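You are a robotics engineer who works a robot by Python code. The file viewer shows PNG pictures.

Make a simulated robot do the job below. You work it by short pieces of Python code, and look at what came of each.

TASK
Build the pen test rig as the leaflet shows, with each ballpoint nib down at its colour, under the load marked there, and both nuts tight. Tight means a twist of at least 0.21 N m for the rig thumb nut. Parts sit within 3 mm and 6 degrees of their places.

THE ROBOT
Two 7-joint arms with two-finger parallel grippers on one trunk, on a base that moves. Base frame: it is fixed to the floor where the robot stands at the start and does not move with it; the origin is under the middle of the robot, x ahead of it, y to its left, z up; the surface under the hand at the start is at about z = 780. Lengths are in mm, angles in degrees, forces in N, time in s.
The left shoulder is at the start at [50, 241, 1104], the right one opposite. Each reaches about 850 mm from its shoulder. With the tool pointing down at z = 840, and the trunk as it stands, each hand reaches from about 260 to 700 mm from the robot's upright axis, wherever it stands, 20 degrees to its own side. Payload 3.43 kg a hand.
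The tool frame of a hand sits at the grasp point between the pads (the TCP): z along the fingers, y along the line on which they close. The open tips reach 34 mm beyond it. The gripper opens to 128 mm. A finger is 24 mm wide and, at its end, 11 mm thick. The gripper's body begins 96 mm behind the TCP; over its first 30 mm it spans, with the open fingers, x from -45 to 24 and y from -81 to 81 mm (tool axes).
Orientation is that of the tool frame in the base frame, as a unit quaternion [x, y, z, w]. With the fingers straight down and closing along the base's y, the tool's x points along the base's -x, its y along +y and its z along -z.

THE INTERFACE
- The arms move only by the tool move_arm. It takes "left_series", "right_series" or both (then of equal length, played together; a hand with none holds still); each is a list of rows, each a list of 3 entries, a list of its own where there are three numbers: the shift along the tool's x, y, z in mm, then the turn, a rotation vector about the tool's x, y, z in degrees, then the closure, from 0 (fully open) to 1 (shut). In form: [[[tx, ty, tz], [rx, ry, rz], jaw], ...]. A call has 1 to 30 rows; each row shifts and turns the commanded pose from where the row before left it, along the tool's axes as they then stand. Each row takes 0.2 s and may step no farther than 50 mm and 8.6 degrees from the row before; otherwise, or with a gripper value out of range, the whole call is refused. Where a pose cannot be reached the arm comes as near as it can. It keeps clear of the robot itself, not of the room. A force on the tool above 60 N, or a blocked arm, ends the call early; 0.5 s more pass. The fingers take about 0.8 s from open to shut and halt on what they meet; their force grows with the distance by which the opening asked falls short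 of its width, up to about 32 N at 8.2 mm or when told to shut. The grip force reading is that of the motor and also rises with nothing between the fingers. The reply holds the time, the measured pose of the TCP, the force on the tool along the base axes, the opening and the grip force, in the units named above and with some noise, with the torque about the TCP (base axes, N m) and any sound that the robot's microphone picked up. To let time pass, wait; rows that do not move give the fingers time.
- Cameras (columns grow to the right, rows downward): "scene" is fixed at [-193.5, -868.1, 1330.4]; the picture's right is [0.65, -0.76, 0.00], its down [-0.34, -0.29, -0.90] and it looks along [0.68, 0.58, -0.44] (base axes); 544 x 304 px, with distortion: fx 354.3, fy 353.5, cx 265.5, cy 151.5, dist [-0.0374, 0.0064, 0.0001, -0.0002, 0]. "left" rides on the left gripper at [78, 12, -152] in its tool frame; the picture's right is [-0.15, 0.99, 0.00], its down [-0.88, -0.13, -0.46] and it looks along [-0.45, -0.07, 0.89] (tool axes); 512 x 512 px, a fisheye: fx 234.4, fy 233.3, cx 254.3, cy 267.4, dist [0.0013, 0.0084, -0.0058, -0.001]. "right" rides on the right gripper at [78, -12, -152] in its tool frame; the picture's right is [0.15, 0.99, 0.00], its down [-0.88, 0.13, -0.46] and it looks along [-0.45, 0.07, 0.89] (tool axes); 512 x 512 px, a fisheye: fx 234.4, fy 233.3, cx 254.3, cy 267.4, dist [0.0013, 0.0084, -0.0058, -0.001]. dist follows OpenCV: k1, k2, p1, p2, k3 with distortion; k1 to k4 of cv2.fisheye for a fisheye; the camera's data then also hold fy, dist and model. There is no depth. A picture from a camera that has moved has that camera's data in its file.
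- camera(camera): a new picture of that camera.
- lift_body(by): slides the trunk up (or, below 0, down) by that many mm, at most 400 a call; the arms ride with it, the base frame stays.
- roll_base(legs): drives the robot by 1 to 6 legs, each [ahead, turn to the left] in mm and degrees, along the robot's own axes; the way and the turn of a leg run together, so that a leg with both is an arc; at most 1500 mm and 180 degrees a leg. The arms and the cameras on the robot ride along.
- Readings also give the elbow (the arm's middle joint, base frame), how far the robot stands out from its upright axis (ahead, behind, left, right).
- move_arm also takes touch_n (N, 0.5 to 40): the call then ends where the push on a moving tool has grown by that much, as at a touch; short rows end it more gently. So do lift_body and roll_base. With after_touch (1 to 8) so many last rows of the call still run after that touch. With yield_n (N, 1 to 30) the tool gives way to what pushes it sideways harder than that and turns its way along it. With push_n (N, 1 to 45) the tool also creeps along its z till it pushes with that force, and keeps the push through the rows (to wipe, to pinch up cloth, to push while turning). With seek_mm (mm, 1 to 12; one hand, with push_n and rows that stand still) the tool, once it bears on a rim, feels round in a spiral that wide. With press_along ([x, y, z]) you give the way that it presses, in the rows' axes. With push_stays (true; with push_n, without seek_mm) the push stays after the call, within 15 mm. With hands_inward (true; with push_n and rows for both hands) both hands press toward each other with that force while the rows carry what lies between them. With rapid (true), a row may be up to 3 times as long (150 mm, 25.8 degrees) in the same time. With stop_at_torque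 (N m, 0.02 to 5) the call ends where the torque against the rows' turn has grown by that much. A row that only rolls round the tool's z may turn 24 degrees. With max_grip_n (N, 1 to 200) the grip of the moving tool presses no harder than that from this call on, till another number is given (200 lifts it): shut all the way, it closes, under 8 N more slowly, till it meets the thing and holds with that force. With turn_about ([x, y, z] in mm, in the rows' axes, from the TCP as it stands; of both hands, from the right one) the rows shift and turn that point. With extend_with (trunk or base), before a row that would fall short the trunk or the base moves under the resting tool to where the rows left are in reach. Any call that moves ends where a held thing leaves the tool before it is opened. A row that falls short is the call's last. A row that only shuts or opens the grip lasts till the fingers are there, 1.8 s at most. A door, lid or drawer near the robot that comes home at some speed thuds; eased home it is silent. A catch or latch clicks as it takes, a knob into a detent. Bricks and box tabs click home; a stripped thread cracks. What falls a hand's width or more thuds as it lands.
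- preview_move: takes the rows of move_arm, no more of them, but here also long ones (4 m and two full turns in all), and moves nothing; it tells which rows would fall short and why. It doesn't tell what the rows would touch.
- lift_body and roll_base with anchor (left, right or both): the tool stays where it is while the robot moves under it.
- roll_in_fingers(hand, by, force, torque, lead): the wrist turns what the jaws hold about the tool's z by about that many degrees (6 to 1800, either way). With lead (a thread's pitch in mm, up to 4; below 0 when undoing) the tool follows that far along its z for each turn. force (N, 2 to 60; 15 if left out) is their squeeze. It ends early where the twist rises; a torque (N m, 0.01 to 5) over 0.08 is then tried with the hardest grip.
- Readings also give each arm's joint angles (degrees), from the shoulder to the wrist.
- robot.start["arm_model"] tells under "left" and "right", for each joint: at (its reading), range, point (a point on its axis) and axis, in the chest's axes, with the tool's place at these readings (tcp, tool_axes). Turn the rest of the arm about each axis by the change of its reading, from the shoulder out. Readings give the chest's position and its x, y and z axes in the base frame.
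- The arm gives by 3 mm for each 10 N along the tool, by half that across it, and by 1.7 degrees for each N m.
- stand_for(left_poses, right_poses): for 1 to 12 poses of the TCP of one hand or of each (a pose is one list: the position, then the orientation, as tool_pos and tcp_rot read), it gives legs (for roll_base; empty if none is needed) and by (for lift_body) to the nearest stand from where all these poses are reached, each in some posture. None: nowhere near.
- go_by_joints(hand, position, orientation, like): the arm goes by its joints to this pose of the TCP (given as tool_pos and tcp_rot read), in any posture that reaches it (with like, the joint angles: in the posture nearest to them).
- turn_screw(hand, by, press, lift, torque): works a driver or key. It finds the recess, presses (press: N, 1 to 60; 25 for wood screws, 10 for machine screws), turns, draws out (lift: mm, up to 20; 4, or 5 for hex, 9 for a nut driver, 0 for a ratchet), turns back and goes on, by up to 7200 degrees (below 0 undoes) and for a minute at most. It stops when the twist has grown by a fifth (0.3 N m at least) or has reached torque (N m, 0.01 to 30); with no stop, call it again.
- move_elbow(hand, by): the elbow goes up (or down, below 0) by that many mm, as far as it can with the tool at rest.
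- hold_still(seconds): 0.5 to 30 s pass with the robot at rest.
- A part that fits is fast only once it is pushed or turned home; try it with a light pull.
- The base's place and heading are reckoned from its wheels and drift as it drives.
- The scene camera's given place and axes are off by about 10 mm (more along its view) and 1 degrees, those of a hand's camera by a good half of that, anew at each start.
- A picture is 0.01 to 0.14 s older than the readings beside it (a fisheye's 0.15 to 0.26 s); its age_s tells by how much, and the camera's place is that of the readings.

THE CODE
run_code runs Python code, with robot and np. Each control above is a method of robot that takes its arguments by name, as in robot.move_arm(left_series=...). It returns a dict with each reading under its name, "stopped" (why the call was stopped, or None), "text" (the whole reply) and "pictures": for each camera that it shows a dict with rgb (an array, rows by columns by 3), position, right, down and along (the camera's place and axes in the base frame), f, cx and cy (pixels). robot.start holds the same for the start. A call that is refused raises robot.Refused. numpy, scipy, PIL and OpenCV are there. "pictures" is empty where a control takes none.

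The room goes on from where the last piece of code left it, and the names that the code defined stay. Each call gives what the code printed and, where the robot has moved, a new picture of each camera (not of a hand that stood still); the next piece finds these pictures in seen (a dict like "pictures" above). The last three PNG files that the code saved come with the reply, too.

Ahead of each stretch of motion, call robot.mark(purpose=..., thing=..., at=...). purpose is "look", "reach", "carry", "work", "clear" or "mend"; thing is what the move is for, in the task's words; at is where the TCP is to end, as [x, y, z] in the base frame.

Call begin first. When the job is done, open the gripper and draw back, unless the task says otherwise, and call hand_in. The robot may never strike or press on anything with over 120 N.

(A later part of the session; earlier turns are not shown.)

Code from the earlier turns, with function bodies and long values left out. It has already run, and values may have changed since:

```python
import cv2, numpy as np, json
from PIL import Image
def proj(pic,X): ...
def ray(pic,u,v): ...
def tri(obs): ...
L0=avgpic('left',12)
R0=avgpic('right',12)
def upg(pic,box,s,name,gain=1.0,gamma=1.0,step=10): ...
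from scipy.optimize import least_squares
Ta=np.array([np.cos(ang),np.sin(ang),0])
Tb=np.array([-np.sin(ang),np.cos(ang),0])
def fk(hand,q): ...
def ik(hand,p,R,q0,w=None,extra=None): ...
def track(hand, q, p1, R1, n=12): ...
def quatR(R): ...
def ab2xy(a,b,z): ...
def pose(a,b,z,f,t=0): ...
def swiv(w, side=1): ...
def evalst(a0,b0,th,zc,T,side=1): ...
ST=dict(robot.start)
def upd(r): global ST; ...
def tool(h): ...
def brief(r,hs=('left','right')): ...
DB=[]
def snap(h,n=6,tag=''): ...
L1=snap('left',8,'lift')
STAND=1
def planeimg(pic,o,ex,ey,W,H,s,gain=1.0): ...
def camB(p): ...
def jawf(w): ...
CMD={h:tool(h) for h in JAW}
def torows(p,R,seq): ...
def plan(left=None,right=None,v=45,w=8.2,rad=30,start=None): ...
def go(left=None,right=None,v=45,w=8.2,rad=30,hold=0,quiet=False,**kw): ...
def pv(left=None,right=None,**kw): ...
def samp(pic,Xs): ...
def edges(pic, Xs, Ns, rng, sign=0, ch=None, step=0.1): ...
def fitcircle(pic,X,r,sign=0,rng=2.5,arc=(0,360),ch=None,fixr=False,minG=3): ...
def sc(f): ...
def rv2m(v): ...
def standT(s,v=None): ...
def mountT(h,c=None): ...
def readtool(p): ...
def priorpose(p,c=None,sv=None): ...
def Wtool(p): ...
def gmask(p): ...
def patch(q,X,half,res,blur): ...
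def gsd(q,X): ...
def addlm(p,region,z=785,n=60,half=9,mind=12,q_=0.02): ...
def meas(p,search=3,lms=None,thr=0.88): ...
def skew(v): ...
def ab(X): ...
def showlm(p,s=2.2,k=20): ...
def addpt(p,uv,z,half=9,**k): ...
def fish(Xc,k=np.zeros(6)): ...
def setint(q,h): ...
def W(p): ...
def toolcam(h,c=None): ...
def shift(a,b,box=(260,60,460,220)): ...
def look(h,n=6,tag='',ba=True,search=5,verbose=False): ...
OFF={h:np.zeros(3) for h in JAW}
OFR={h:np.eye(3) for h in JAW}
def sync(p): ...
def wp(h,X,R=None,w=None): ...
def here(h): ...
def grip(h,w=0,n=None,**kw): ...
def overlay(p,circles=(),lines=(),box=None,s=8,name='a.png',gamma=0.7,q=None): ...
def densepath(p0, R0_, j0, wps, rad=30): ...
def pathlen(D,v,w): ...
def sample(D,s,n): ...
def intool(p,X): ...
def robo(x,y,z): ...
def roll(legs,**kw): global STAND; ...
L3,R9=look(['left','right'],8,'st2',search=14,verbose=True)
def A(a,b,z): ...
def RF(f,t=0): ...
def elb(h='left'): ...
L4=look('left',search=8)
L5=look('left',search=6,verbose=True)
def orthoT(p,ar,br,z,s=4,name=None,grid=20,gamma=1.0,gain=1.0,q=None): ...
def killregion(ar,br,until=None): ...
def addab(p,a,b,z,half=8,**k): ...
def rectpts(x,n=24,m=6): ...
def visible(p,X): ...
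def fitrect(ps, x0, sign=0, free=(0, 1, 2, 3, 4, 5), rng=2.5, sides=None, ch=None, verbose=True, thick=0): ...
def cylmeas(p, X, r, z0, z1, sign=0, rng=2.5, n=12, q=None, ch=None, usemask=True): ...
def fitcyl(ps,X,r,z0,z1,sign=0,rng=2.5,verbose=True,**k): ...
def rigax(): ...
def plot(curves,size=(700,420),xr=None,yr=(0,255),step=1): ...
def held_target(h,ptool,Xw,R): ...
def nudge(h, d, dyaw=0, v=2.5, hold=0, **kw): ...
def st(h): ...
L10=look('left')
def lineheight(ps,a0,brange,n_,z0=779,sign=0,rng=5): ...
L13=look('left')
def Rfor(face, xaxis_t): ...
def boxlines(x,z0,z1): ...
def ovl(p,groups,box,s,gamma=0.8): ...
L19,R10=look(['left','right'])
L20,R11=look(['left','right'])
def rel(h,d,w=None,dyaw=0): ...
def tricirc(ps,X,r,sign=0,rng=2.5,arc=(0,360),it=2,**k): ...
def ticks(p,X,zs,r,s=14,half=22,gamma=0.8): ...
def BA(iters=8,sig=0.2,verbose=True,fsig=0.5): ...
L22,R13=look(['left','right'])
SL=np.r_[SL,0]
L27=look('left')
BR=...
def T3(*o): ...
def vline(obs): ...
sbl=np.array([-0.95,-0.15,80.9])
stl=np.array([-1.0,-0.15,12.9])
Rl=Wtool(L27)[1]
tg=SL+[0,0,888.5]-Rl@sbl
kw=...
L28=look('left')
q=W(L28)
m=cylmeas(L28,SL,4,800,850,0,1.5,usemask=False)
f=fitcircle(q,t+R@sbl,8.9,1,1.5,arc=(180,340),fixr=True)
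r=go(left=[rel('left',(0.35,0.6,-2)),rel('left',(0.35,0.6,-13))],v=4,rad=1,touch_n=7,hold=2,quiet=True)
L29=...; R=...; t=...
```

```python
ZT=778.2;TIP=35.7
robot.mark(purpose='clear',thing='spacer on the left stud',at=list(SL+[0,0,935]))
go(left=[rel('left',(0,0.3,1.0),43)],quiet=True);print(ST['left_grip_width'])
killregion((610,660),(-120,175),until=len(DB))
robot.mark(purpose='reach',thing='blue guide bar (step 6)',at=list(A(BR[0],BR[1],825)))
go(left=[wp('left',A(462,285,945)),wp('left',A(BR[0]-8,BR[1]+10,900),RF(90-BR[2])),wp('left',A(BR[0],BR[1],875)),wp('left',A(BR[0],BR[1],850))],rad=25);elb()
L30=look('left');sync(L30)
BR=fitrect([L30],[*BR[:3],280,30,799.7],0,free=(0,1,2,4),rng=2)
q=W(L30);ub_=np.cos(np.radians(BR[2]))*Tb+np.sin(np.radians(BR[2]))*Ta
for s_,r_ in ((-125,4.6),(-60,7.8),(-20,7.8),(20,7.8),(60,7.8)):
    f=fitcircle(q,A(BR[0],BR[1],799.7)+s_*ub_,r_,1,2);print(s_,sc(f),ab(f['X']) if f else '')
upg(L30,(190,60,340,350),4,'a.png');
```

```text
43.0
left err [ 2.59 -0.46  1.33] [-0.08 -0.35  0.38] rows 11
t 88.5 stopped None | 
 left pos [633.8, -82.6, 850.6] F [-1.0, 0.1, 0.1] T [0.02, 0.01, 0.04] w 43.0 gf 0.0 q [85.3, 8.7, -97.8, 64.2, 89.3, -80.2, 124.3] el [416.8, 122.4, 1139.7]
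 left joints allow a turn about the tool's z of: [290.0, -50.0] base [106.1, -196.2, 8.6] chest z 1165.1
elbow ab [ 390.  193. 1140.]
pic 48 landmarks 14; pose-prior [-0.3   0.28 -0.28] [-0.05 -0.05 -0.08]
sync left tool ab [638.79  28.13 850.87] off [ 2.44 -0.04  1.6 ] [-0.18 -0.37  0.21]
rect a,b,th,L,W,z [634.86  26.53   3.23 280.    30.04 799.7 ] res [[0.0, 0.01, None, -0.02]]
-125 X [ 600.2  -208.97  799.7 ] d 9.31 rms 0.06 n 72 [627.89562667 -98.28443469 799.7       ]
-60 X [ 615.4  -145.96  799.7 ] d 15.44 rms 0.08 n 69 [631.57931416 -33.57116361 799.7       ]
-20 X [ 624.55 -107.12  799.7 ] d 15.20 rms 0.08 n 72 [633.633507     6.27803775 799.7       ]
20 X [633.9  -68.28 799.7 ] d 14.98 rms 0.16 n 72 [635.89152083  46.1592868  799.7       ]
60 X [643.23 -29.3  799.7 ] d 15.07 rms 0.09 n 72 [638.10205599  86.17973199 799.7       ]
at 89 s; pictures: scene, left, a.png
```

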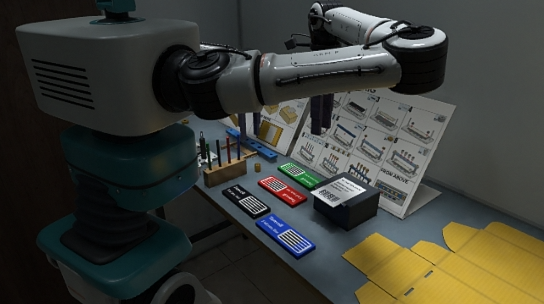

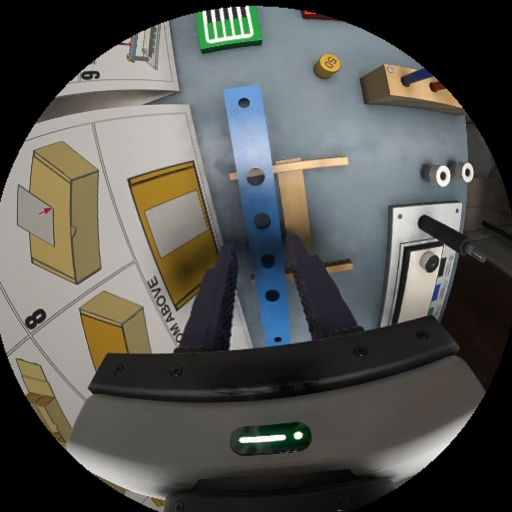

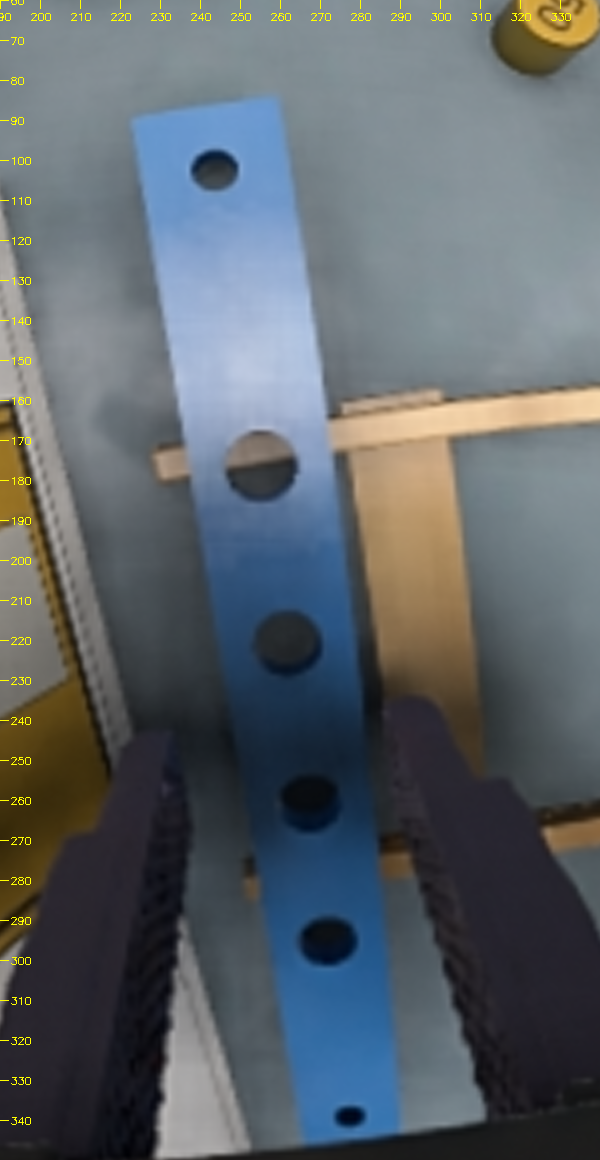

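```python
go(left=[wp('left',A(634.85,26.4,842),RF(90-BR[2])),wp('left',A(634.85,26.4,824.5))],v=12,rad=4,quiet=True)
L31=look('left');sync(L31);st('left')
b2=fitrect([L31],[*BR[:3],280,30,799.7],0,free=(0,1,2,4),rng=2)
if np.abs(b2[:2]-BR[:2]).max()<1.5 and abs(ST['left_mean force'][2])<2 and abs(ab(Wtool(L31)[0])[0]-b2[0])<2.5:
    grip('left',0,25)
    L32=look('left');sync(L32);st('left')
    BR=fitrect([L32],b2,0,free=(0,1,2,4),rng=3)
    q=W(L32);ub_=np.cos(np.radians(BR[2]))*Tb+np.sin(np.radians(BR[2]))*Ta;HB=[]
    for s_,r_ in ((-125,4.6),(-60,7.6),(-20,7.6),(20,7.6),(60,7.6)):
        f=fitcircle(q,A(BR[0],BR[1],799.7)+s_*ub_,r_,1,1.5);HB.append(intool(L32,f['X']));print(s_,sc(f),HB[-1])
    print(intool(L32,A(BR[0],BR[1],799.7)-125*ub_),intool(L32,A(BR[0],BR[1],799.7)+125*ub_))
```

```text
pic 49 landmarks 6; pose-prior [-0.5   0.46  0.26] [-0.    0.03 -0.05]
sync left tool ab [631.97  26.65 822.27] off [-0.34  0.69 -0.62] [-0.45 -0.15  0.36]
left z 821.8 meanF [-0.24, -0.1, -0.31] T [-0.02, 0.01, -0.03] w 43.0 gf 0.1 stopped None
rect a,b,th,L,W,z [634.3   27.06   3.12 280.    29.94 799.7 ] res [[-0.01, -0.0, None, -0.01]]
t 91.8 stopped None | 
 left pos [626.2, -83.2, 821.9] F [-0.1, 0.1, 0.5] T [-0.04, -0.08, 0.01] w 29.3 gf 25.3 q [82.3, 8.9, -98.4, 64.3, 87.6, -77.9, 124.6] el [415.3, 121.1, 1120.1]
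 left joints allow a turn about the tool's z of: [290.0, -50.0] base [106.1, -196.2, 8.6] chest z 1165.2
pic 50 landmarks 6; pose-prior [-0.48  0.47  0.2 ] [-0.    0.03 -0.05]
sync left tool ab [631.99  26.76 822.32] off [-0.29  0.8  -0.58] [-0.46 -0.17  0.37]
left z 821.9 meanF [-0.39, 0.04, 0.04] T [-0.01, -0.04, -0.02] w 29.3 gf 25.5 stopped None
rect a,b,th,L,W,z [631.94  27.13   3.02 280.    29.91 799.7 ] res [[0.0, 0.0, None, 0.01]]
-125 X [ 597.75 -207.85  799.7 ] d 9.19 rms 0.05 n 72 [124.43501219  -0.0336181   23.30487344]
-60 X [ 612.66 -145.07  799.7 ] d 15.26 rms 0.07 n 72 [59.91051699 -0.00584237 22.94961318]
-20 X [ 621.91 -106.41  799.7 ] d 15.17 rms 0.08 n 72 [20.16240376 -0.05952479 22.73060325]
20 X [631.06 -67.69 799.7 ] d 14.91 rms 0.15 n 72 [-19.62461637  -0.0047131   22.51163036]
60 X [640.15 -29.16 799.7 ] d 14.81 rms 0.09 n 72 [-59.20634741   0.06670168  22.29382641]
[124.50664733  -0.11683759  23.30507518] [-125.4894269     0.14639927   21.9290022 ]
at 92 s; pictures: scene, left
```

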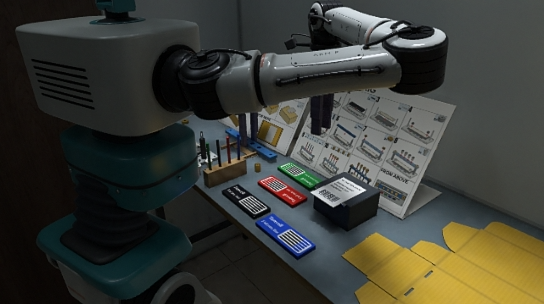

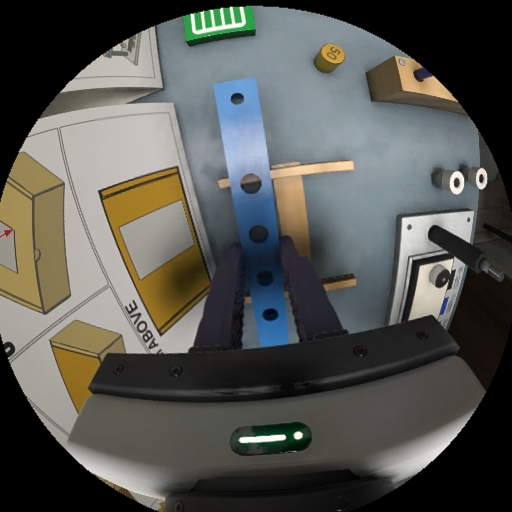

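```python
def barpose(p,x0):
    # x0: tool-frame x, y, z of the middle of the bar's top, yaw and pitch (deg); fitted to its five visible holes
    t,R=Wtool(p);q=W(p);S_=np.array([125,60,20,-20,-60.]);rr=[4.6,7.6,7.6,7.6,7.6];x=np.array(x0,float)
    def pts(x,S): return x[:3]+np.asarray(S)[:,None]*np.array([1,np.radians(x[3]),np.radians(x[4])])
    uv=[fitcircle(q,t+R@h,r_,0,1.2)['uv'] for h,r_ in zip(pts(x,S_),rr)]
    s=least_squares(lambda y:np.r_[(proj(q,t+pts(y,S_)@R.T)-uv).ravel()/0.15,(y[4]-x[4])/0.25,(y[2]-x[2])/1.],x,loss='soft_l1')
    print('bar in tool',s.x.round(2),'res',(s.fun[:-2]*.15).round(2));return s.x,pts(s.x,[125,-125])
bx,BH=barpose(L32,[-0.15,0,23.6,0,0.31])
SR,SL=A(456.05,36.8,0),A(461.53,287.23,0);RC=(SR+SL)/2;RTH=np.degrees(np.arctan2(*ab(SL-SR)[:2]))
Rb=Rfor(90-RTH,BH[0]-BH[1]);tg=RC+[0,0,900.5]-Rb@bx[:3]
robot.mark(purpose='carry',thing='blue guide bar onto the studs',at=list(RC+[0,0,896]))
go(left=[wp('left',A(630,30,875)),wp('left',A(585,150,950)),wp('left',tg+[0,0,30],Rb),wp('left',tg)],v=38,rad=16);elb()
L33=look('left');sync(L33);st('left')
bx,BH=barpose(L33,bx);t,R=Wtool(L33);print([ab(t+R@h).round(2) for h in BH],ab(SR),ab(SL))
overlay(L33,[(t+R@BH[0],4.6),(SR+[0,0,884.3],3.1),(t+R@BH[0]-[0,0,12],4.6)],s=14,box=(212,70,272,130));
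```

```text
bar in tool [-0.25 -0.03 23.82 -0.02  0.3 ] res [-0.01 -0.01 -0.02  0.04  0.07 -0.01  0.   -0.07 -0.04  0.06]
left err [-0.75 -0.1   0.41] [-0.08 -0.16  0.09] rows 11
t 94.9 stopped None | 
 left pos [478.4, 79.2, 925.3] F [-0.4, 0.7, -1.9] T [0.0, -0.01, 0.01] w 29.3 gf 25.2 q [93.6, 52.1, -95.1, 114.5, 91.1, -87.1, 132.2] el [283.9, 309.1, 1177.0]
 left joints allow a turn about the tool's z of: [300.0, -40.0] base [106.1, -196.2, 8.6] chest z 1165.1
elbow ab [ 228.  355. 1177.]
pic 51 landmarks 17; pose-prior [-0.25 -0.21  0.22] [-0.01  0.01 -0.04]
sync left tool ab [458.8  160.87 926.41] off [-0.41 -0.22  1.52] [ 0.   -0.18  0.05]
left z 925.6 meanF [-0.03, -0.01, -1.69] T [0.01, -0.01, -0.01] w 29.3 gf 25.0 stopped None
bar in tool [-0.29 -0.02 23.98 -0.01  0.2 ] res [ 0.01  0.03  0.01 -0.07  0.03  0.04 -0.29  0.01  0.12  0.  ]
[array([455.36,  36.28, 901.66]), array([462.23, 286.18, 903.21])] [456.05  36.8    0.  ] [461.53 287.23   0.  ]
at 95 s; pictures: scene, left, a.png
```

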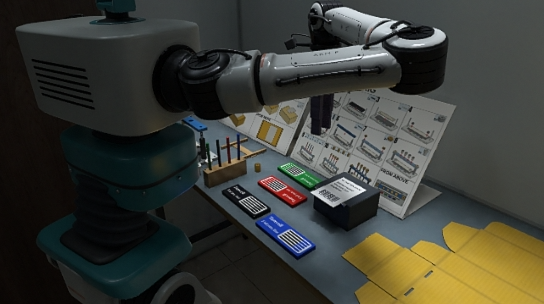

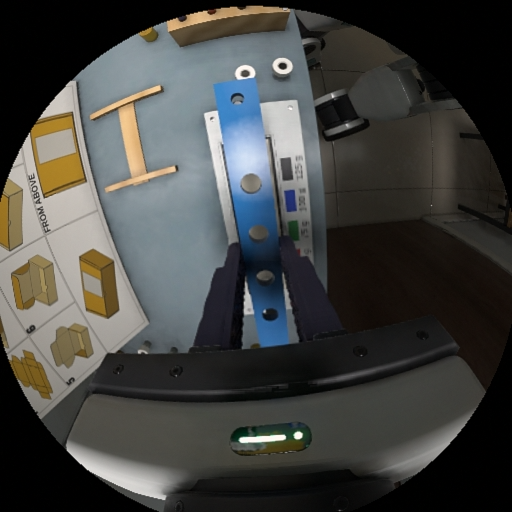

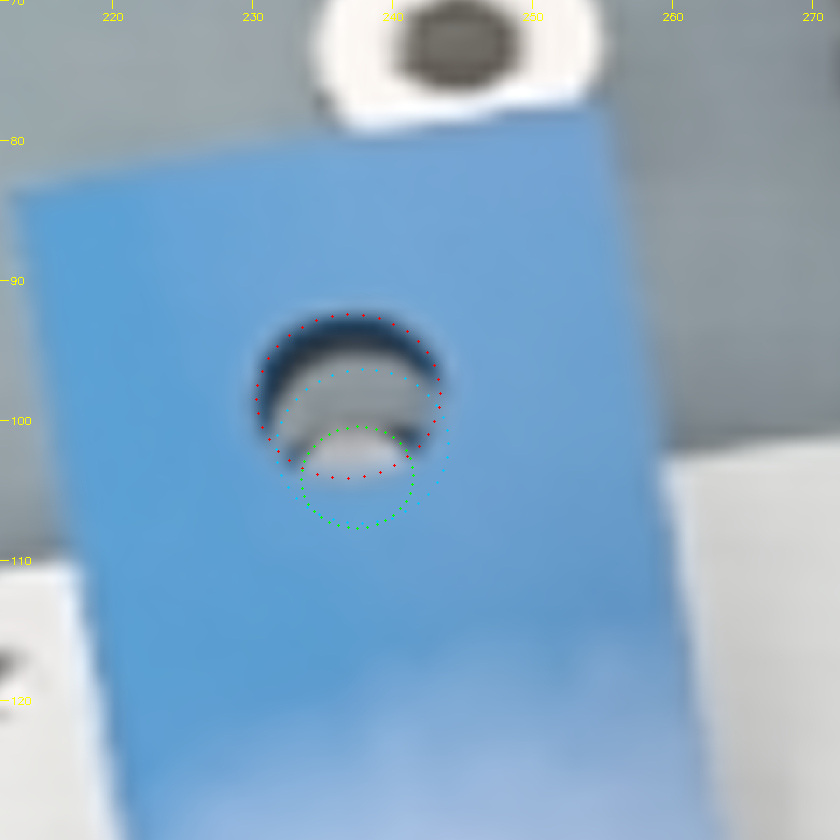

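```python
def fixrot(h,dR):
    Rs,ts=standT(STAND);return Rs.T@dR@Rs@CMD[h][1]
dR=rv2m([0,0,np.radians(0.32)])@rv2m(-Ta*np.radians(0.3))
print(ab(dR@(Tb*125)))
go(left=[(rel('left',(0,0.8,-5.5))[0],fixrot('left',dR))],v=2.5,quiet=True)
L34=look('left');sync(L34);st('left')
bx,BH=barpose(L34,bx);t,R=Wtool(L34);print([ab(t+R@h).round(2) for h in BH],ab(SR),ab(SL))
```

```text
[ -0.6981185  124.99633701  -0.65449548]
pic 52 landmarks 16; pose-prior [-0.19  0.29  0.54] [ 0.04 -0.01 -0.06]
sync left tool ab [459.11 161.75 920.57] off [-0.09 -0.2   1.17] [-0.09  0.19  0.23]
left z 919.3 meanF [-0.16, 0.28, -1.94] T [-0.03, 0.0, 0.01] w 29.3 gf 25.9 stopped None
bar in tool [-0.32 -0.02 23.94 -0.01  0.19] res [-0.    0.01  0.03 -0.04  0.03  0.05 -0.29 -0.01  0.1  -0.01]
[array([456.58,  36.96, 896.88]), array([461.32, 286.91, 896.38])] [456.05  36.8    0.  ] [461.53 287.23   0.  ]
at 97 s; pictures: scene, left
```

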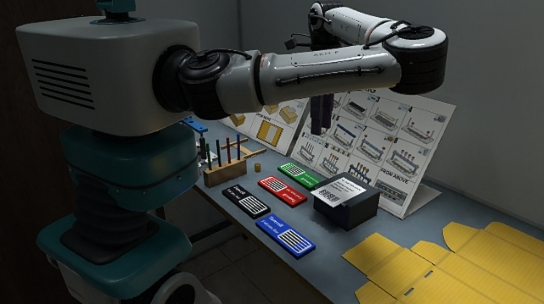

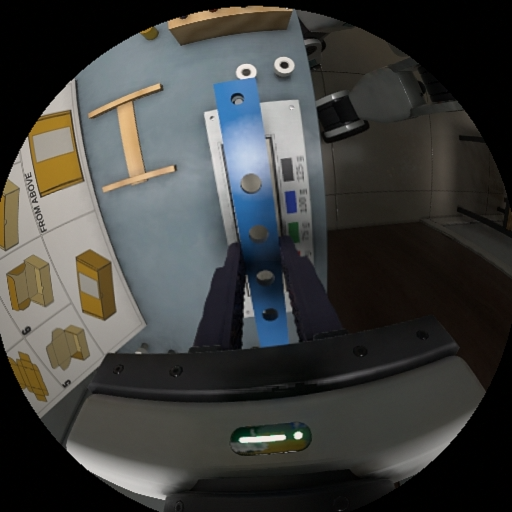

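```python
robot.mark(purpose='work',thing='blue guide bar down onto the spacers',at=list(RC+[0,0,894]))
r=go(left=[rel('left',(-0.15,0,-28),dyaw=-0.08)],v=4,touch_n=6,quiet=True)
L35=look('left');sync(L35);st('left')
bx,BH=barpose(L35,bx);t,R=Wtool(L35);print([ab(t+R@h).round(2) for h in BH],ab(SR),ab(SL))
upg(L35,(200,60,300,160),9,'a.png');
```

```text
pic 53 landmarks 16; pose-prior [-0.22  0.36  0.2 ] [ 0.04  0.02 -0.08]
sync left tool ab [458.47 161.23 894.55] off [0.38 0.58 0.85] [ 0.03  0.   -0.17]
left z 893.9 meanF [0.15, 0.32, -1.61] T [0.03, -0.01, -0.03] w 29.3 gf 25.6 stopped None
bar in tool [ 0.01 -0.01 23.18 -0.08  0.17] res [ 0.06  0.05 -0.07 -0.29  0.03  0.12 -0.19  0.1   0.16 -0.12]
[array([456.1 ,  36.01, 872.21]), array([460.82, 285.97, 870.55])] [456.05  36.8    0.  ] [461.53 287.23   0.  ]
at 100 s; pictures: scene, left, a.png
```

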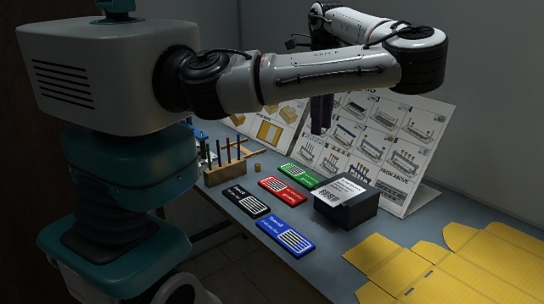

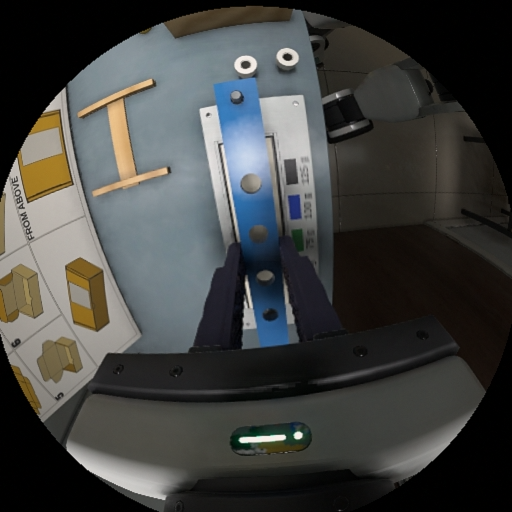

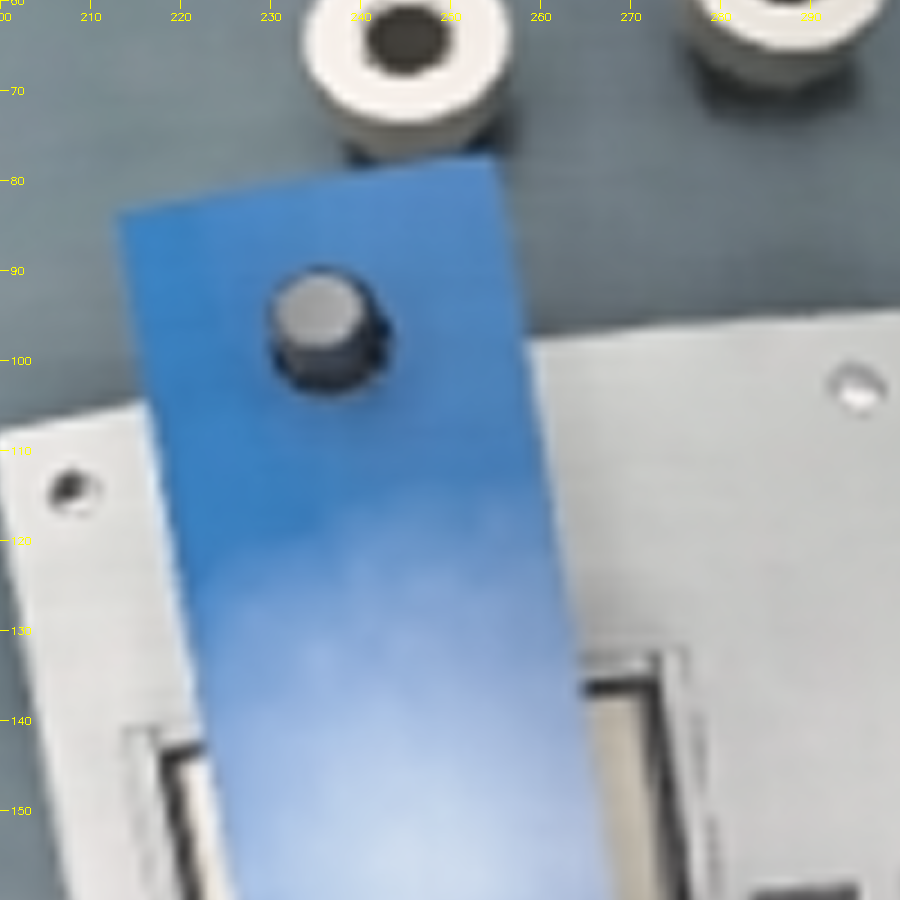

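```python
robot.mark(purpose='clear',thing='blue guide bar',at=list(RC+[0,0,945]))
grip('left',46)
L36=look('left');sync(L36)
BAR=fitrect([L36],[458.6,161.6,RTH,280,30,870.3],0,free=(0,1,2,5),rng=2)
yel=(-0.5,-0.3,0.8)
N1,_=tricirc([L3,L4,L5,L28,L29],A(568,379,788),3.3,1,2.5)
N2,_=tricirc([L0,L3,L5,L22,L28,L29],A(790,385,788),3.3,1,3,it=3)
BC,_=tricirc([L0,L4,L19,L28,L29],A(657,378,805),4.5,1,3)
BD,_=tricirc([L0,L20,L22,L28,L29],A(708,358,805),4.5,1,3)
BA_,_=tricirc([L0,L3,L13,R13,L10,L35],A(402,-22,805),4.5,1,3)
BB,_=tricirc([L0,L3,L13,R13,L10,L35],A(444,-18,805),4.5,1,3)
orthoT(L28,(370,840),(280,470),788,2.6,'a.png');
Image.fromarray(np.hstack([overlay(p,[(X_,r1),(X_-[0,0,h],r2)],s=14,name=None,box=tuple(np.r_[proj(W(p),X_)-17,proj(W(p),X_)+17].astype(int))) for p,X_,r1,r2,h in ((L22,N1,15,15,10),(L22,N2,15,15,10),(L22,BD,11,7,26))])).save('b.png')
```

```text
t 100.7 stopped None | 
 left pos [478.2, 78.9, 893.9] F [-0.5, -0.1, -0.1] T [-0.02, 0.04, -0.05] w 45.4 gf 0.1 q [89.7, 52.3, -96.4, 114.0, 87.6, -83.6, 132.2] el [287.3, 307.8, 1160.8]
 left joints allow a turn about the tool's z of: [300.0, -40.0] base [106.1, -196.2, 8.6] chest z 1165.1
pic 54 landmarks 16; pose-prior [-0.22  0.26  0.3 ] [ 0.03  0.01 -0.07]
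sync left tool ab [458.57 161.17 894.64] off [0.48 0.51 0.94] [ 0.01 -0.01 -0.16]
rect a,b,th,L,W,z [458.64 161.16   1.06 280.    30.   870.4 ] res [[-0.0, -0.0, None, 0.01]]
circle ab [568.72 380.2  788.27] d [np.float64(7.85), np.float64(7.69), np.float64(7.46), np.float64(8.14), np.float64(8.2)] res [[0.0, 0.1], [-0.0, 0.0], [0.2, -0.0], [0.1, 0.0], [-0.1, -0.2]]
Traceback (most recent call last):
  File "code71", line 8, in <module>
    N2,_=tricirc([L0,L3,L5,L22,L28,L29],A(790,385,788),3.3,1,3,it=3)
         ~~~~~~~^^^^^^^^^^^^^^^^^^^^^^^^^^^^^^^^^^^^^^^^^^^^^^^^^^^^
  File "code55", line 7, in tricirc
    X,e=tri([(q,*f['uv']) for q,f in fs]);r=np.median([f['r'] for q,f in fs])
        ~~~^^^^^^^^^^^^^^^^^^^^^^^^^^^^^^
  File "code2", line 35, in tri
    X=np.linalg.solve(A,b)
numpy.linalg.LinAlgError: Singular matrix
at 101 s; pictures: scene, left
```

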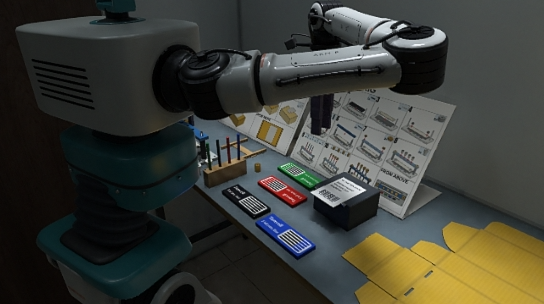

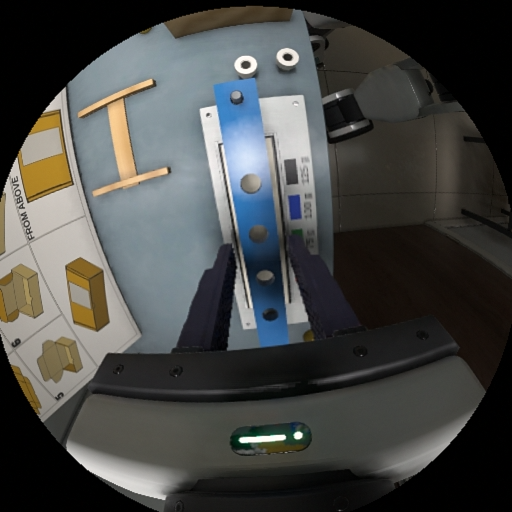

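```python
N2=T3((L0,318.5,326.4),(L22,78.7,344.5));BD=T3((L0,314.5,303.6),(L22,100.5,338.7));BC=T3((L0,327,285.5),(L22,133,349.8))
N2,_=tricirc([L0,L3,L5,L22,L28,L29],N2,3.5,1,2.5)
BC,_=tricirc([L0,L4,L19,L28,L29],BC,4.5,1,2.5)
BD,_=tricirc([L0,L20,L22,L28,L29],BD,4.5,1,2.5)
BA_,_=tricirc([L0,L3,L13,R13,L10,L35],A(402,-22,805),4.5,1,3)
BB,_=tricirc([L0,L3,L13,R13,L10,L35],A(444,-18,805),4.5,1,3)
orthoT(L28,(370,840),(280,470),788,2.6,'a.png');
Image.fromarray(np.hstack([overlay(p,[(X_,r1),(X_-[0,0,h],r2)],s=14,name=None,box=tuple(np.r_[proj(W(p),X_)-17,proj(W(p),X_)+17].astype(int))) for p,X_,r1,r2,h in ((L22,N1,15,15,10),(L22,N2,15,15,10),(L22,BD,11,7,26))])).save('b.png')
```

```text
[796. 389. 789.] 0.1
[709. 359. 806.] 0.2
[658. 380. 806.] 0.2
circle ab [798.07 390.23 788.65] d [np.float64(9.06), np.float64(7.95), np.float64(8.25), np.float64(8.49), np.float64(7.52), np.float64(7.81)] res [[-0.3, 0.2], [0.0, 0.1], [0.1, 0.3], [0.1, -0.1], [0.2, -0.0], [0.1, -0.0]]
circle ab [658.18 379.43 806.95] d [np.float64(8.22), np.float64(9.72), np.float64(9.21), np.float64(8.46), np.float64(10.41)] res [[-0.2, 0.1], [0.2, 0.0], [-0.2, 0.3], [0.0, 0.1], [0.2, -0.2]]
circle ab [706.02 357.14 809.63] d [np.float64(9.29), np.float64(13.73), np.float64(8.79), np.float64(8.68), np.float64(9.04)] res [[-0.2, -0.1], [-0.6, -0.1], [-0.0, 0.3], [0.3, -0.1], [0.0, 0.2]]
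circle ab [401.42 -21.19 807.82] d [np.float64(8.59), np.float64(8.78), np.float64(8.97), np.float64(9.58), np.float64(9.14), np.float64(9.1)] res [[-0.1, -0.3], [0.1, -0.1], [-0.1, 0.3], [0.2, 0.2], [-0.5, -0.1], [-0.2, -0.1]]
circle ab [443.23 -17.55 807.46] d [np.float64(8.32), np.float64(8.89), np.float64(9.19), np.float64(8.97), np.float64(9.24), np.float64(9.39)] res [[-0.1, -0.1], [0.1, -0.1], [-0.1, -0.0], [0.0, -0.1], [-0.3, -0.0], [-0.2, -0.2]]
at 101 s; pictures: a.png, b.png
```

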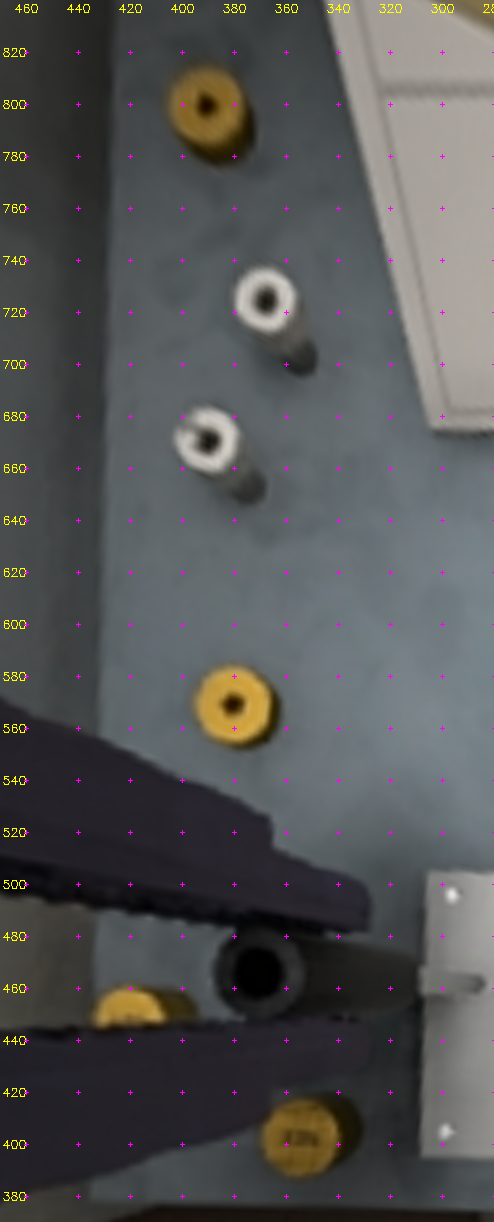

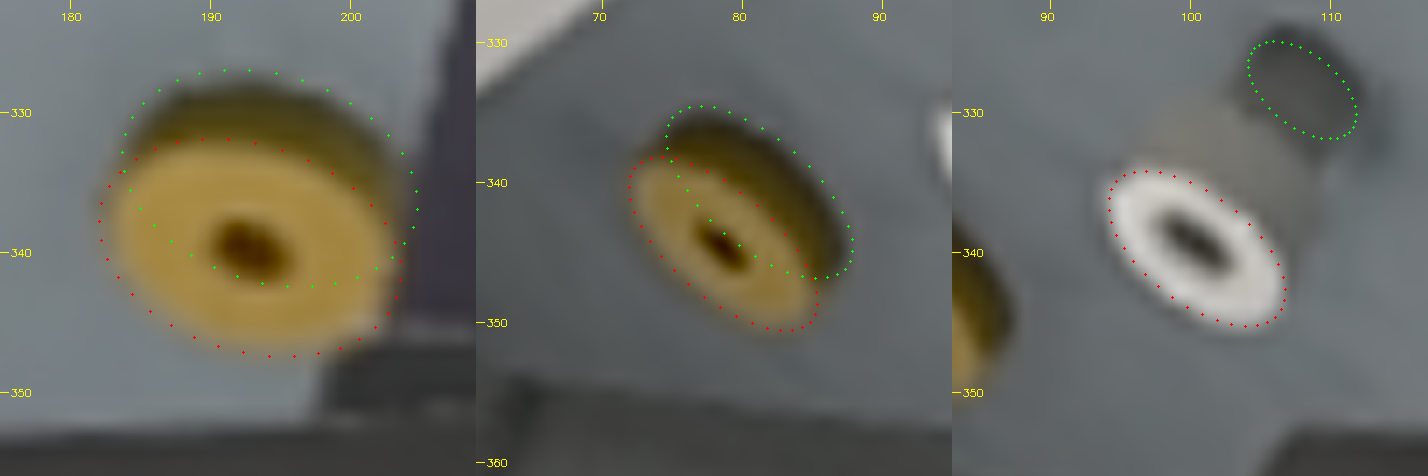

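```python
robot.mark(purpose='reach',thing='first thumb nut (step 7)',at=list(np.r_[N1[:2],817]))
kw=dict(left=[wp('left',A(459,161,940)),wp('left',A(560,330,925),RF(90)),wp('left',np.r_[N1[:2],885]),wp('left',np.r_[N1[:2],838])]);pv(**kw)
go(**kw,rad=25);elb()
L37=look('left');sync(L37)
q=W(L37);f=fitcircle(q,np.r_[N1[:2],788.2],4,1,2.5);g=fitcircle(q,f['X'],15,-1,2,arc=(0,160),ch=yel[::-1]);print(sc(f),ab(f['X']),sc(g),ab(g['X']))
overlay(L37,[(f['X'],f['r']),(g['X'],g['r']),(g['X']-[0,0,10],g['r'])],s=14);
```

```text
every row is in reach
left err [ 2.57 -2.39  1.84] [ 0.1   0.07 -0.42] rows 9
t 103.5 stopped None | 
 left pos [626.2, 273.8, 838.9] F [0.3, -0.9, 0.2] T [-0.01, 0.0, -0.02] w 45.4 gf 0.0 q [81.0, 40.2, -92.1, 51.2, 89.6, -79.7, 82.5] el [332.1, 265.0, 1129.5]
 left joints allow a turn about the tool's z of: [250.0, -90.0] base [106.1, -196.2, 8.6] chest z 1168.8
elbow ab [ 283.  319. 1130.]
pic 55 landmarks 1; pose-prior [0.12 0.26 0.16] [ 0.01 -0.01  0.  ]
sync left tool ab [571.39 378.09 838.86] off [ 2.75 -2.03  1.8 ] [ 0.19  0.09 -0.37]
X [627.18 272.87 788.2 ] d 8.18 rms 0.10 n 72 [568.27915329 380.60944388 788.2       ] X [627.17 272.75 788.2 ] d 28.76 rms 0.04 n 32 [568.29068635 380.4956953  788.2       ]
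at 104 s; pictures: scene, left, a.png
```

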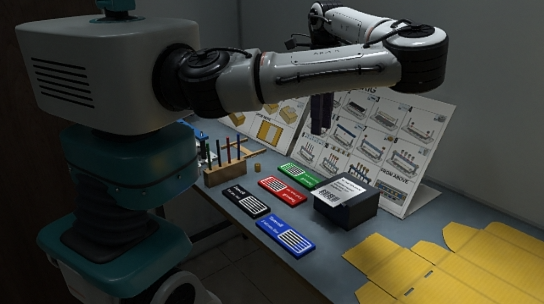

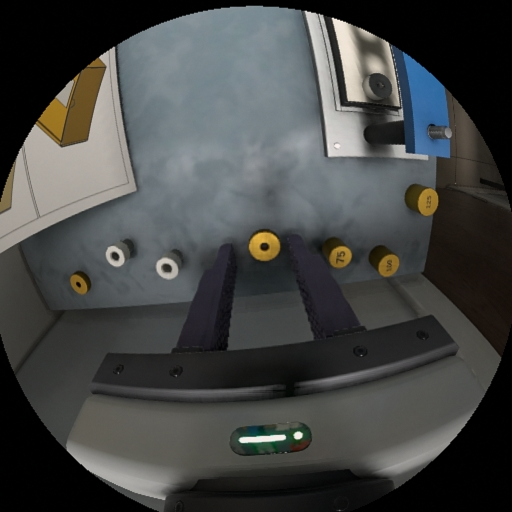

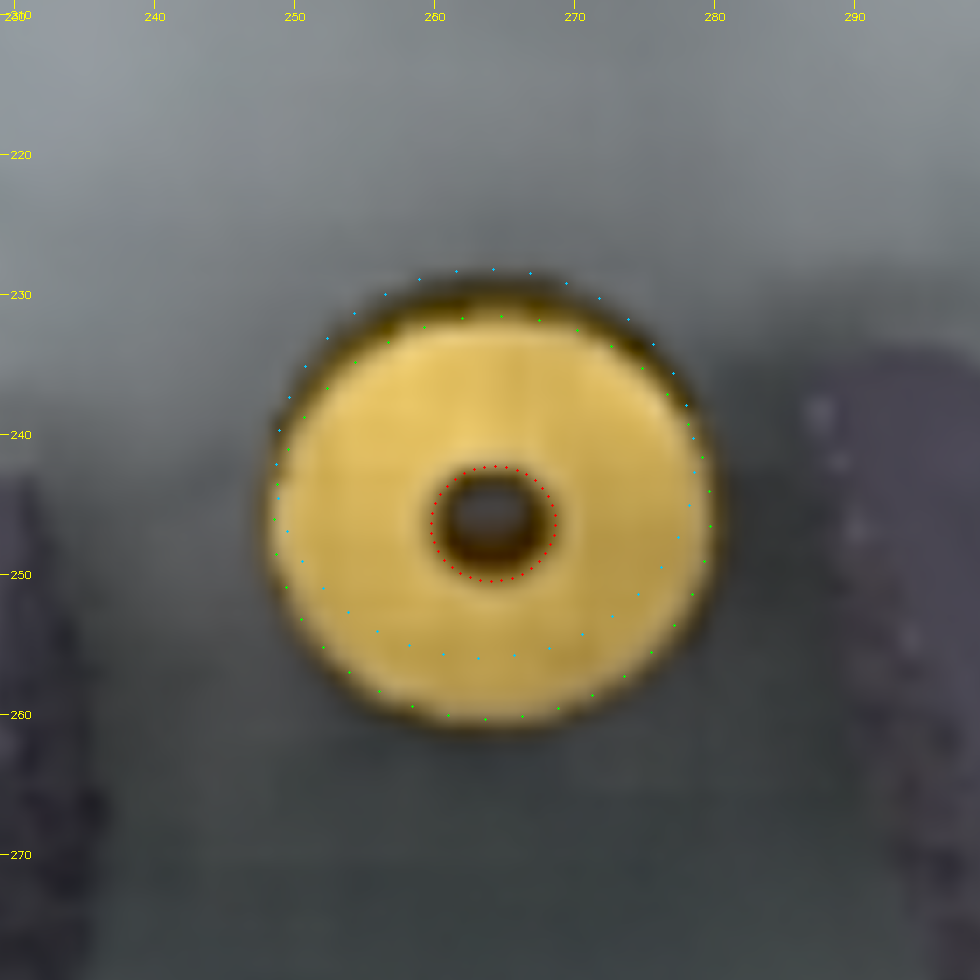

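```python
N1=A(568.3,380.55,788.2)
OFF['left']=np.array([0.9,-0.5,0.6])
go(left=[wp('left',np.r_[N1[:2],830],RF(90)),wp('left',np.r_[N1[:2],816.8])],v=7,rad=3,quiet=True)
L38=look('left');sync(L38)
def nutfit(p,z,X=None):
    q=W(p);X=Wtool(p)[0] if X is None else X;f=fitcircle(q,np.r_[X[:2],z],4,1,2.8);g=fitcircle(q,f['X'],14.5,-1,1.5,arc=[(30,130),(215,305)],ch=(0.8,0.3,-0.9));print('hole',ab(f['X']).round(2),'d %.2f'%(2*f['r']),intool(p,f['X']).round(2),'rim d %.2f'%(2*g['r']),intool(p,g['X']).round(2));return f,g
f,g=nutfit(L38,788.2,N1)
```

```text
pic 56 landmarks 1; pose-prior [ 0.03 -0.12 -0.03] [-0. -0. -0.]
sync left tool ab [568.54 380.44 816.23] off [ 1.11 -0.65  0.03] [ 0.24  0.21 -0.52]
hole [568.81 380.57 788.2 ] d 8.33 [-0.12 -0.33 28.03] rim d 28.47 [ 0.06 -0.41 28.03]
at 106 s; pictures: scene, left
```

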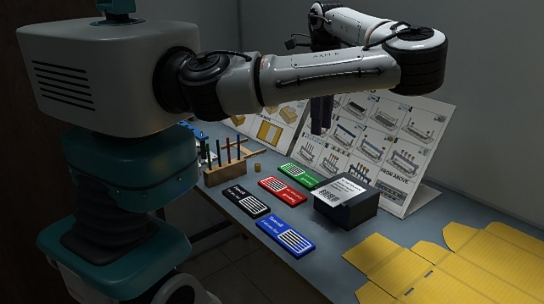

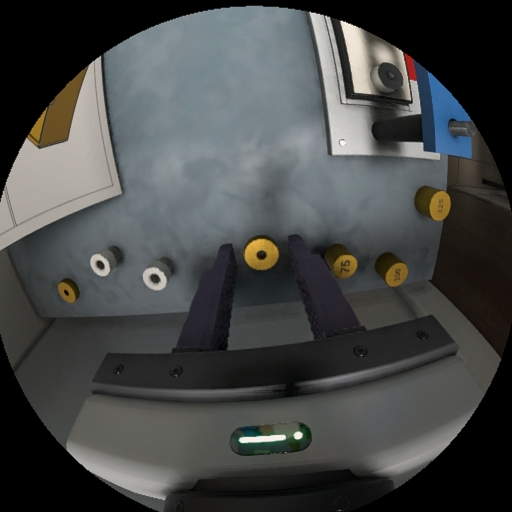

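```python
grip('left',0,15)
L39=look('left');f,g=nutfit(L39,788.2,N1);nt=(intool(L39,f['X'])+intool(L39,g['X']))/2
Rn=Wtool(L39)[1];print('tilt of tool',np.degrees(Rn[:2,2]))
OFF['left']=np.array([0.3,0,0.6]);OFR['left']=rv2m(np.radians([0.1,0.1,-0.3]))
tg=SR+[0,0,897.5]-RF(90)@nt
robot.mark(purpose='carry',thing='first thumb nut onto the right stud',at=list(tg))
kw=dict(left=[wp('left',A(567,378,900)),wp('left',A(520,200,955),RF(90)),wp('left',tg+[0,0,32]),wp('left',tg)]);pv(**kw)
go(**kw,rad=18);elb()
L40=look('left');sync(L40)
t,R=Wtool(L40);f,g=nutfit(L40,(t+R@nt)[2]);print('nut',ab(t+R@nt),'stud',ab(SR),'tilt',np.degrees(R[:2,2]))
overlay(L40,[(f['X'],f['r']),(g['X'],g['r']),(SR+[0,0,884.3],3.1)],s=14,box=(231,222,291,282));
TT={'studL':(461.5,287,920),'bushC':(658,379,835),'bushD':(707,358,835),'h1':(460,222,900),'h1hi':(460,222,1000),'h4':(457,102,900),'h4hi':(457,102,1000),'bushA':(401,-21,835),'penG':(399,-102,915),'penGhi':(399,-102,1000),'w100':(446,410,820),'w125':(403,348,820),'w50':(552,-127,820),'nut2':(798,390,816),'via':(650,350,930)}
for s_ in [(138,-172,18.4,1165),(158,-169,-2.6,1165),(160,-168,6,1165),(185,-160,14,1165),(181.5,-176,-29.6,1165),(190,-174,-25,1120)]: print(s_,evalst(*s_,TT))
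```

```text
t 107.5 stopped None | 
 left pos [623.8, 277.2, 816.1] F [0.2, 0.2, 0.2] T [0.01, 0.01, -0.01] w 29.4 gf 15.3 q [80.9, 40.2, -95.9, 50.8, 91.9, -76.5, 82.6] el [331.3, 268.9, 1120.6]
 left joints allow a turn about the tool's z of: [250.0, -90.0] base [106.1, -196.2, 8.6] chest z 1164.3
pic 57 landmarks 1; pose-prior [ 0.12 -0.49 -0.1 ] [-0.02 -0.   -0.01]
hole [568.59 380.62 788.2 ] d 8.36 [ 0.15  0.01 27.86] rim d 28.39 [ 0.23 -0.04 27.86]
tilt of tool [-0.07407452  0.07012516]
every row is in reach
left err [0.79 2.76 0.34] [0.1  0.1  0.17] rows 12
t 110.9 stopped None | 
 left pos [455.6, -39.8, 925.1] F [-0.1, -0.2, -0.3] T [-0.01, -0.04, 0.0] w 29.4 gf 15.6 q [91.9, 34.3, -93.5, 117.8, 90.4, -87.2, 155.3] el [356.8, 244.3, 1173.4]
 left joints allow a turn about the tool's z of: [320.0, -10.0] base [106.1, -196.2, 8.6] chest z 1168.6
elbow ab [ 311.  303. 1173.]
pic 58 landmarks 11; pose-prior [-0.53 -0.54 -0.13] [ 0.    0.03 -0.08]
sync left tool ab [455.69  39.68 925.38] off [0.43 2.75 0.61] [0.15 0.2  0.04]
hole [455.65  39.58 897.51] d 8.32 [ 0.12 -0.   27.86] rim d 31.29 [ 2.04  0.07 27.86]
nut [455.65731491  39.50627773 897.51056305] stud [456.05  36.8    0.  ] tilt [-0.09423553  0.04907821]
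(138, -172, 18.4, 1165) studL:412 w69 e376 | bushC:far | bushD:far | h1:382 w72 e370 | h1hi:387 w60 e368 | h4:350 w87 e337 | h4hi:356 w78 e335 | bushA:320 w105 e272 | penG:338 w108 e198 | penGhi:345 w117 e198 | w100:489 w102 e378 | w125:417 w87 e383 | w50:497 w123 e133 | nut2:far | via:607 w141 e245
(158, -169, -2.6, 1165) studL:x | bushC:545 w105 e341 | bushD:574 w120 e307 | h1:x | h1hi:x | h4:242 w51 e365 | h4hi:250 w39 e363 | bushA:224 w87 e278 | penG:249 w120 e177 | penGhi:258 w102 e183 | w100:x | w125:x | w50:401 w111 e168 | nut2:far | via:514 w75 e351
(160, -168, 6, 1165) studL:347 w39 e387 | bushC:569 w123 e325 | bushD:600 w138 e271 | h1:312 w48 e386 | h1hi:319 w30 e386 | h4:275 w63 e362 | h4hi:282 w54 e360 | bushA:255 w96 e279 | penG:279 w114 e189 | penGhi:288 w105 e192 | w100:437 w30 e387 | w125:x | w50:434 w123 e161 | nut2:far | via:539 w99 e340
(185, -160, 14, 1165) studL:349 w51 e396 | bushC:572 w129 e328 | bushD:604 w141 e266 | h1:316 w60 e394 | h1hi:323 w45 e393 | h4:283 w75 e365 | h4hi:291 w69 e363 | bushA:266 w108 e279 | penG:292 w108 e191 | penGhi:300 w105 e193 | w100:436 w66 e396 | w125:363 w39 e393 | w50:446 w117 e160 | nut2:far | via:543 w105 e343
(181.5, -176, -29.6, 1165) studL:x | bushC:x | bushD:x | h1:x | h1hi:x | h4:x | h4hi:x | bushA:113 w84 e275 | penG:124 w102 e67 | penGhi:142 w78 e123 | w100:x | w125:x | w50:271 w78 e172 | nut2:603 w102 e242 | via:x
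(190, -174, -25, 1120) studL:x | bushC:x | bushD:x | h1:x | h1hi:x | h4:x | h4hi:x | bushA:91 w57 e248 | penG:143 w99 e85 | penGhi:181 w72 e160 | w100:x | w125:x | w50:269 w75 e169 | nut2:592 w90 e269 | via:x
at 111 s; pictures: scene, left, a.png
```

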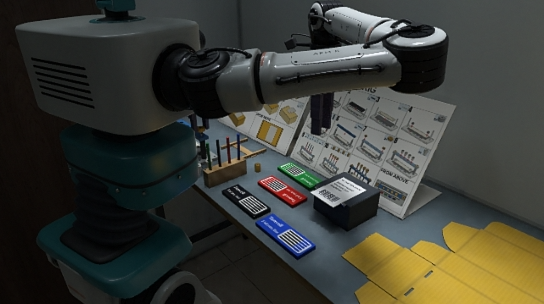

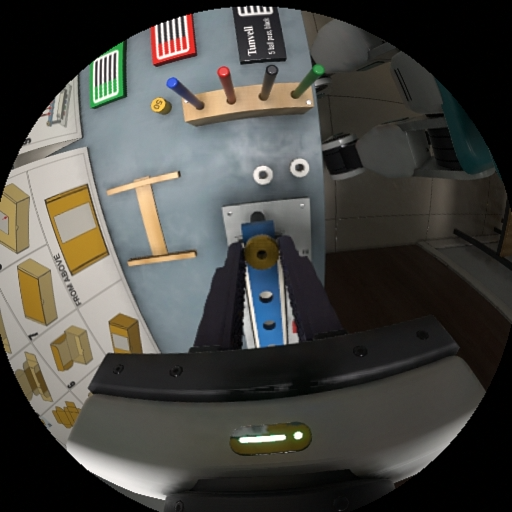

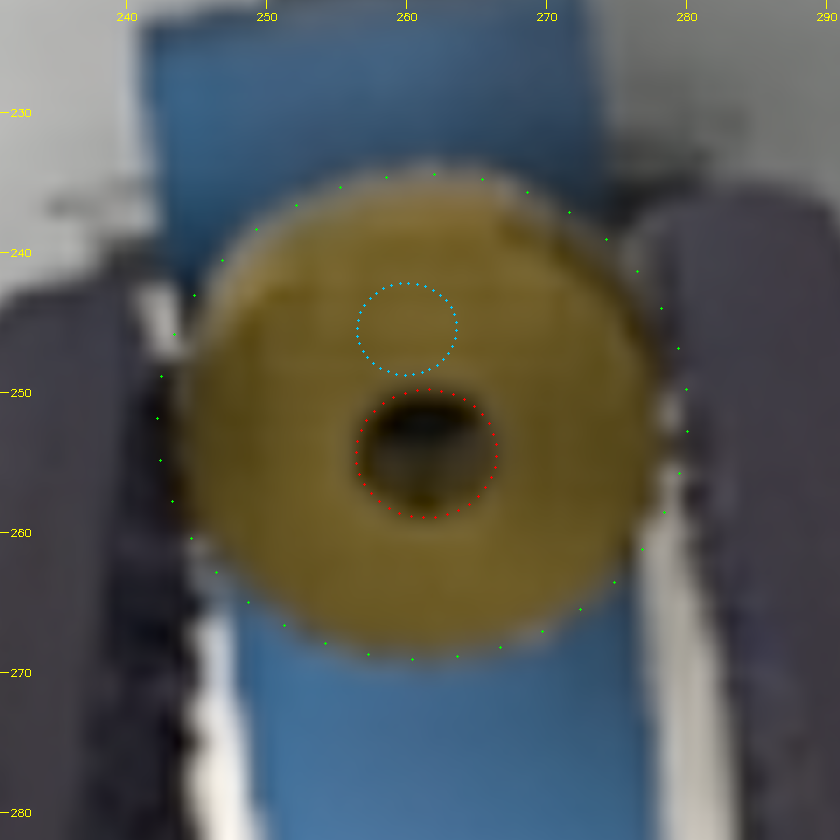

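```python
nudge('left',(0.4,-2.3,-1.8),v=3)
L41=look('left');sync(L41);st('left')
t,R=Wtool(L41);f,g=nutfit(L41,(t+R@nt)[2]);print('nut',ab(t+R@nt),'stud',ab(SR),'tilt',np.degrees(R[:2,2]))
overlay(L41,[(f['X'],f['r']),(SR+[0,0,884.3],3.1)],s=14,box=(231,222,291,282));
```

```text
pic 59 landmarks 12; pose-prior [-0.12 -0.11 -0.39] [ 0.    0.01 -0.01]
sync left tool ab [455.91  36.45 923.07] off [0.12 1.87 0.11] [0.21 0.17 0.06]
left z 923.0 meanF [-0.43, 0.08, 0.02] T [0.04, 0.02, -0.01] w 29.4 gf 15.4 stopped None
hole [455.85  36.31 895.21] d 8.45 [ 0.19  0.02 27.86] rim d 31.31 [ 2.02  0.05 27.86]
nut [455.88796523  36.30790357 895.20642011] stud [456.05  36.8    0.  ] tilt [-0.07033765  0.11456125]
at 112 s; pictures: scene, left, a.png
```

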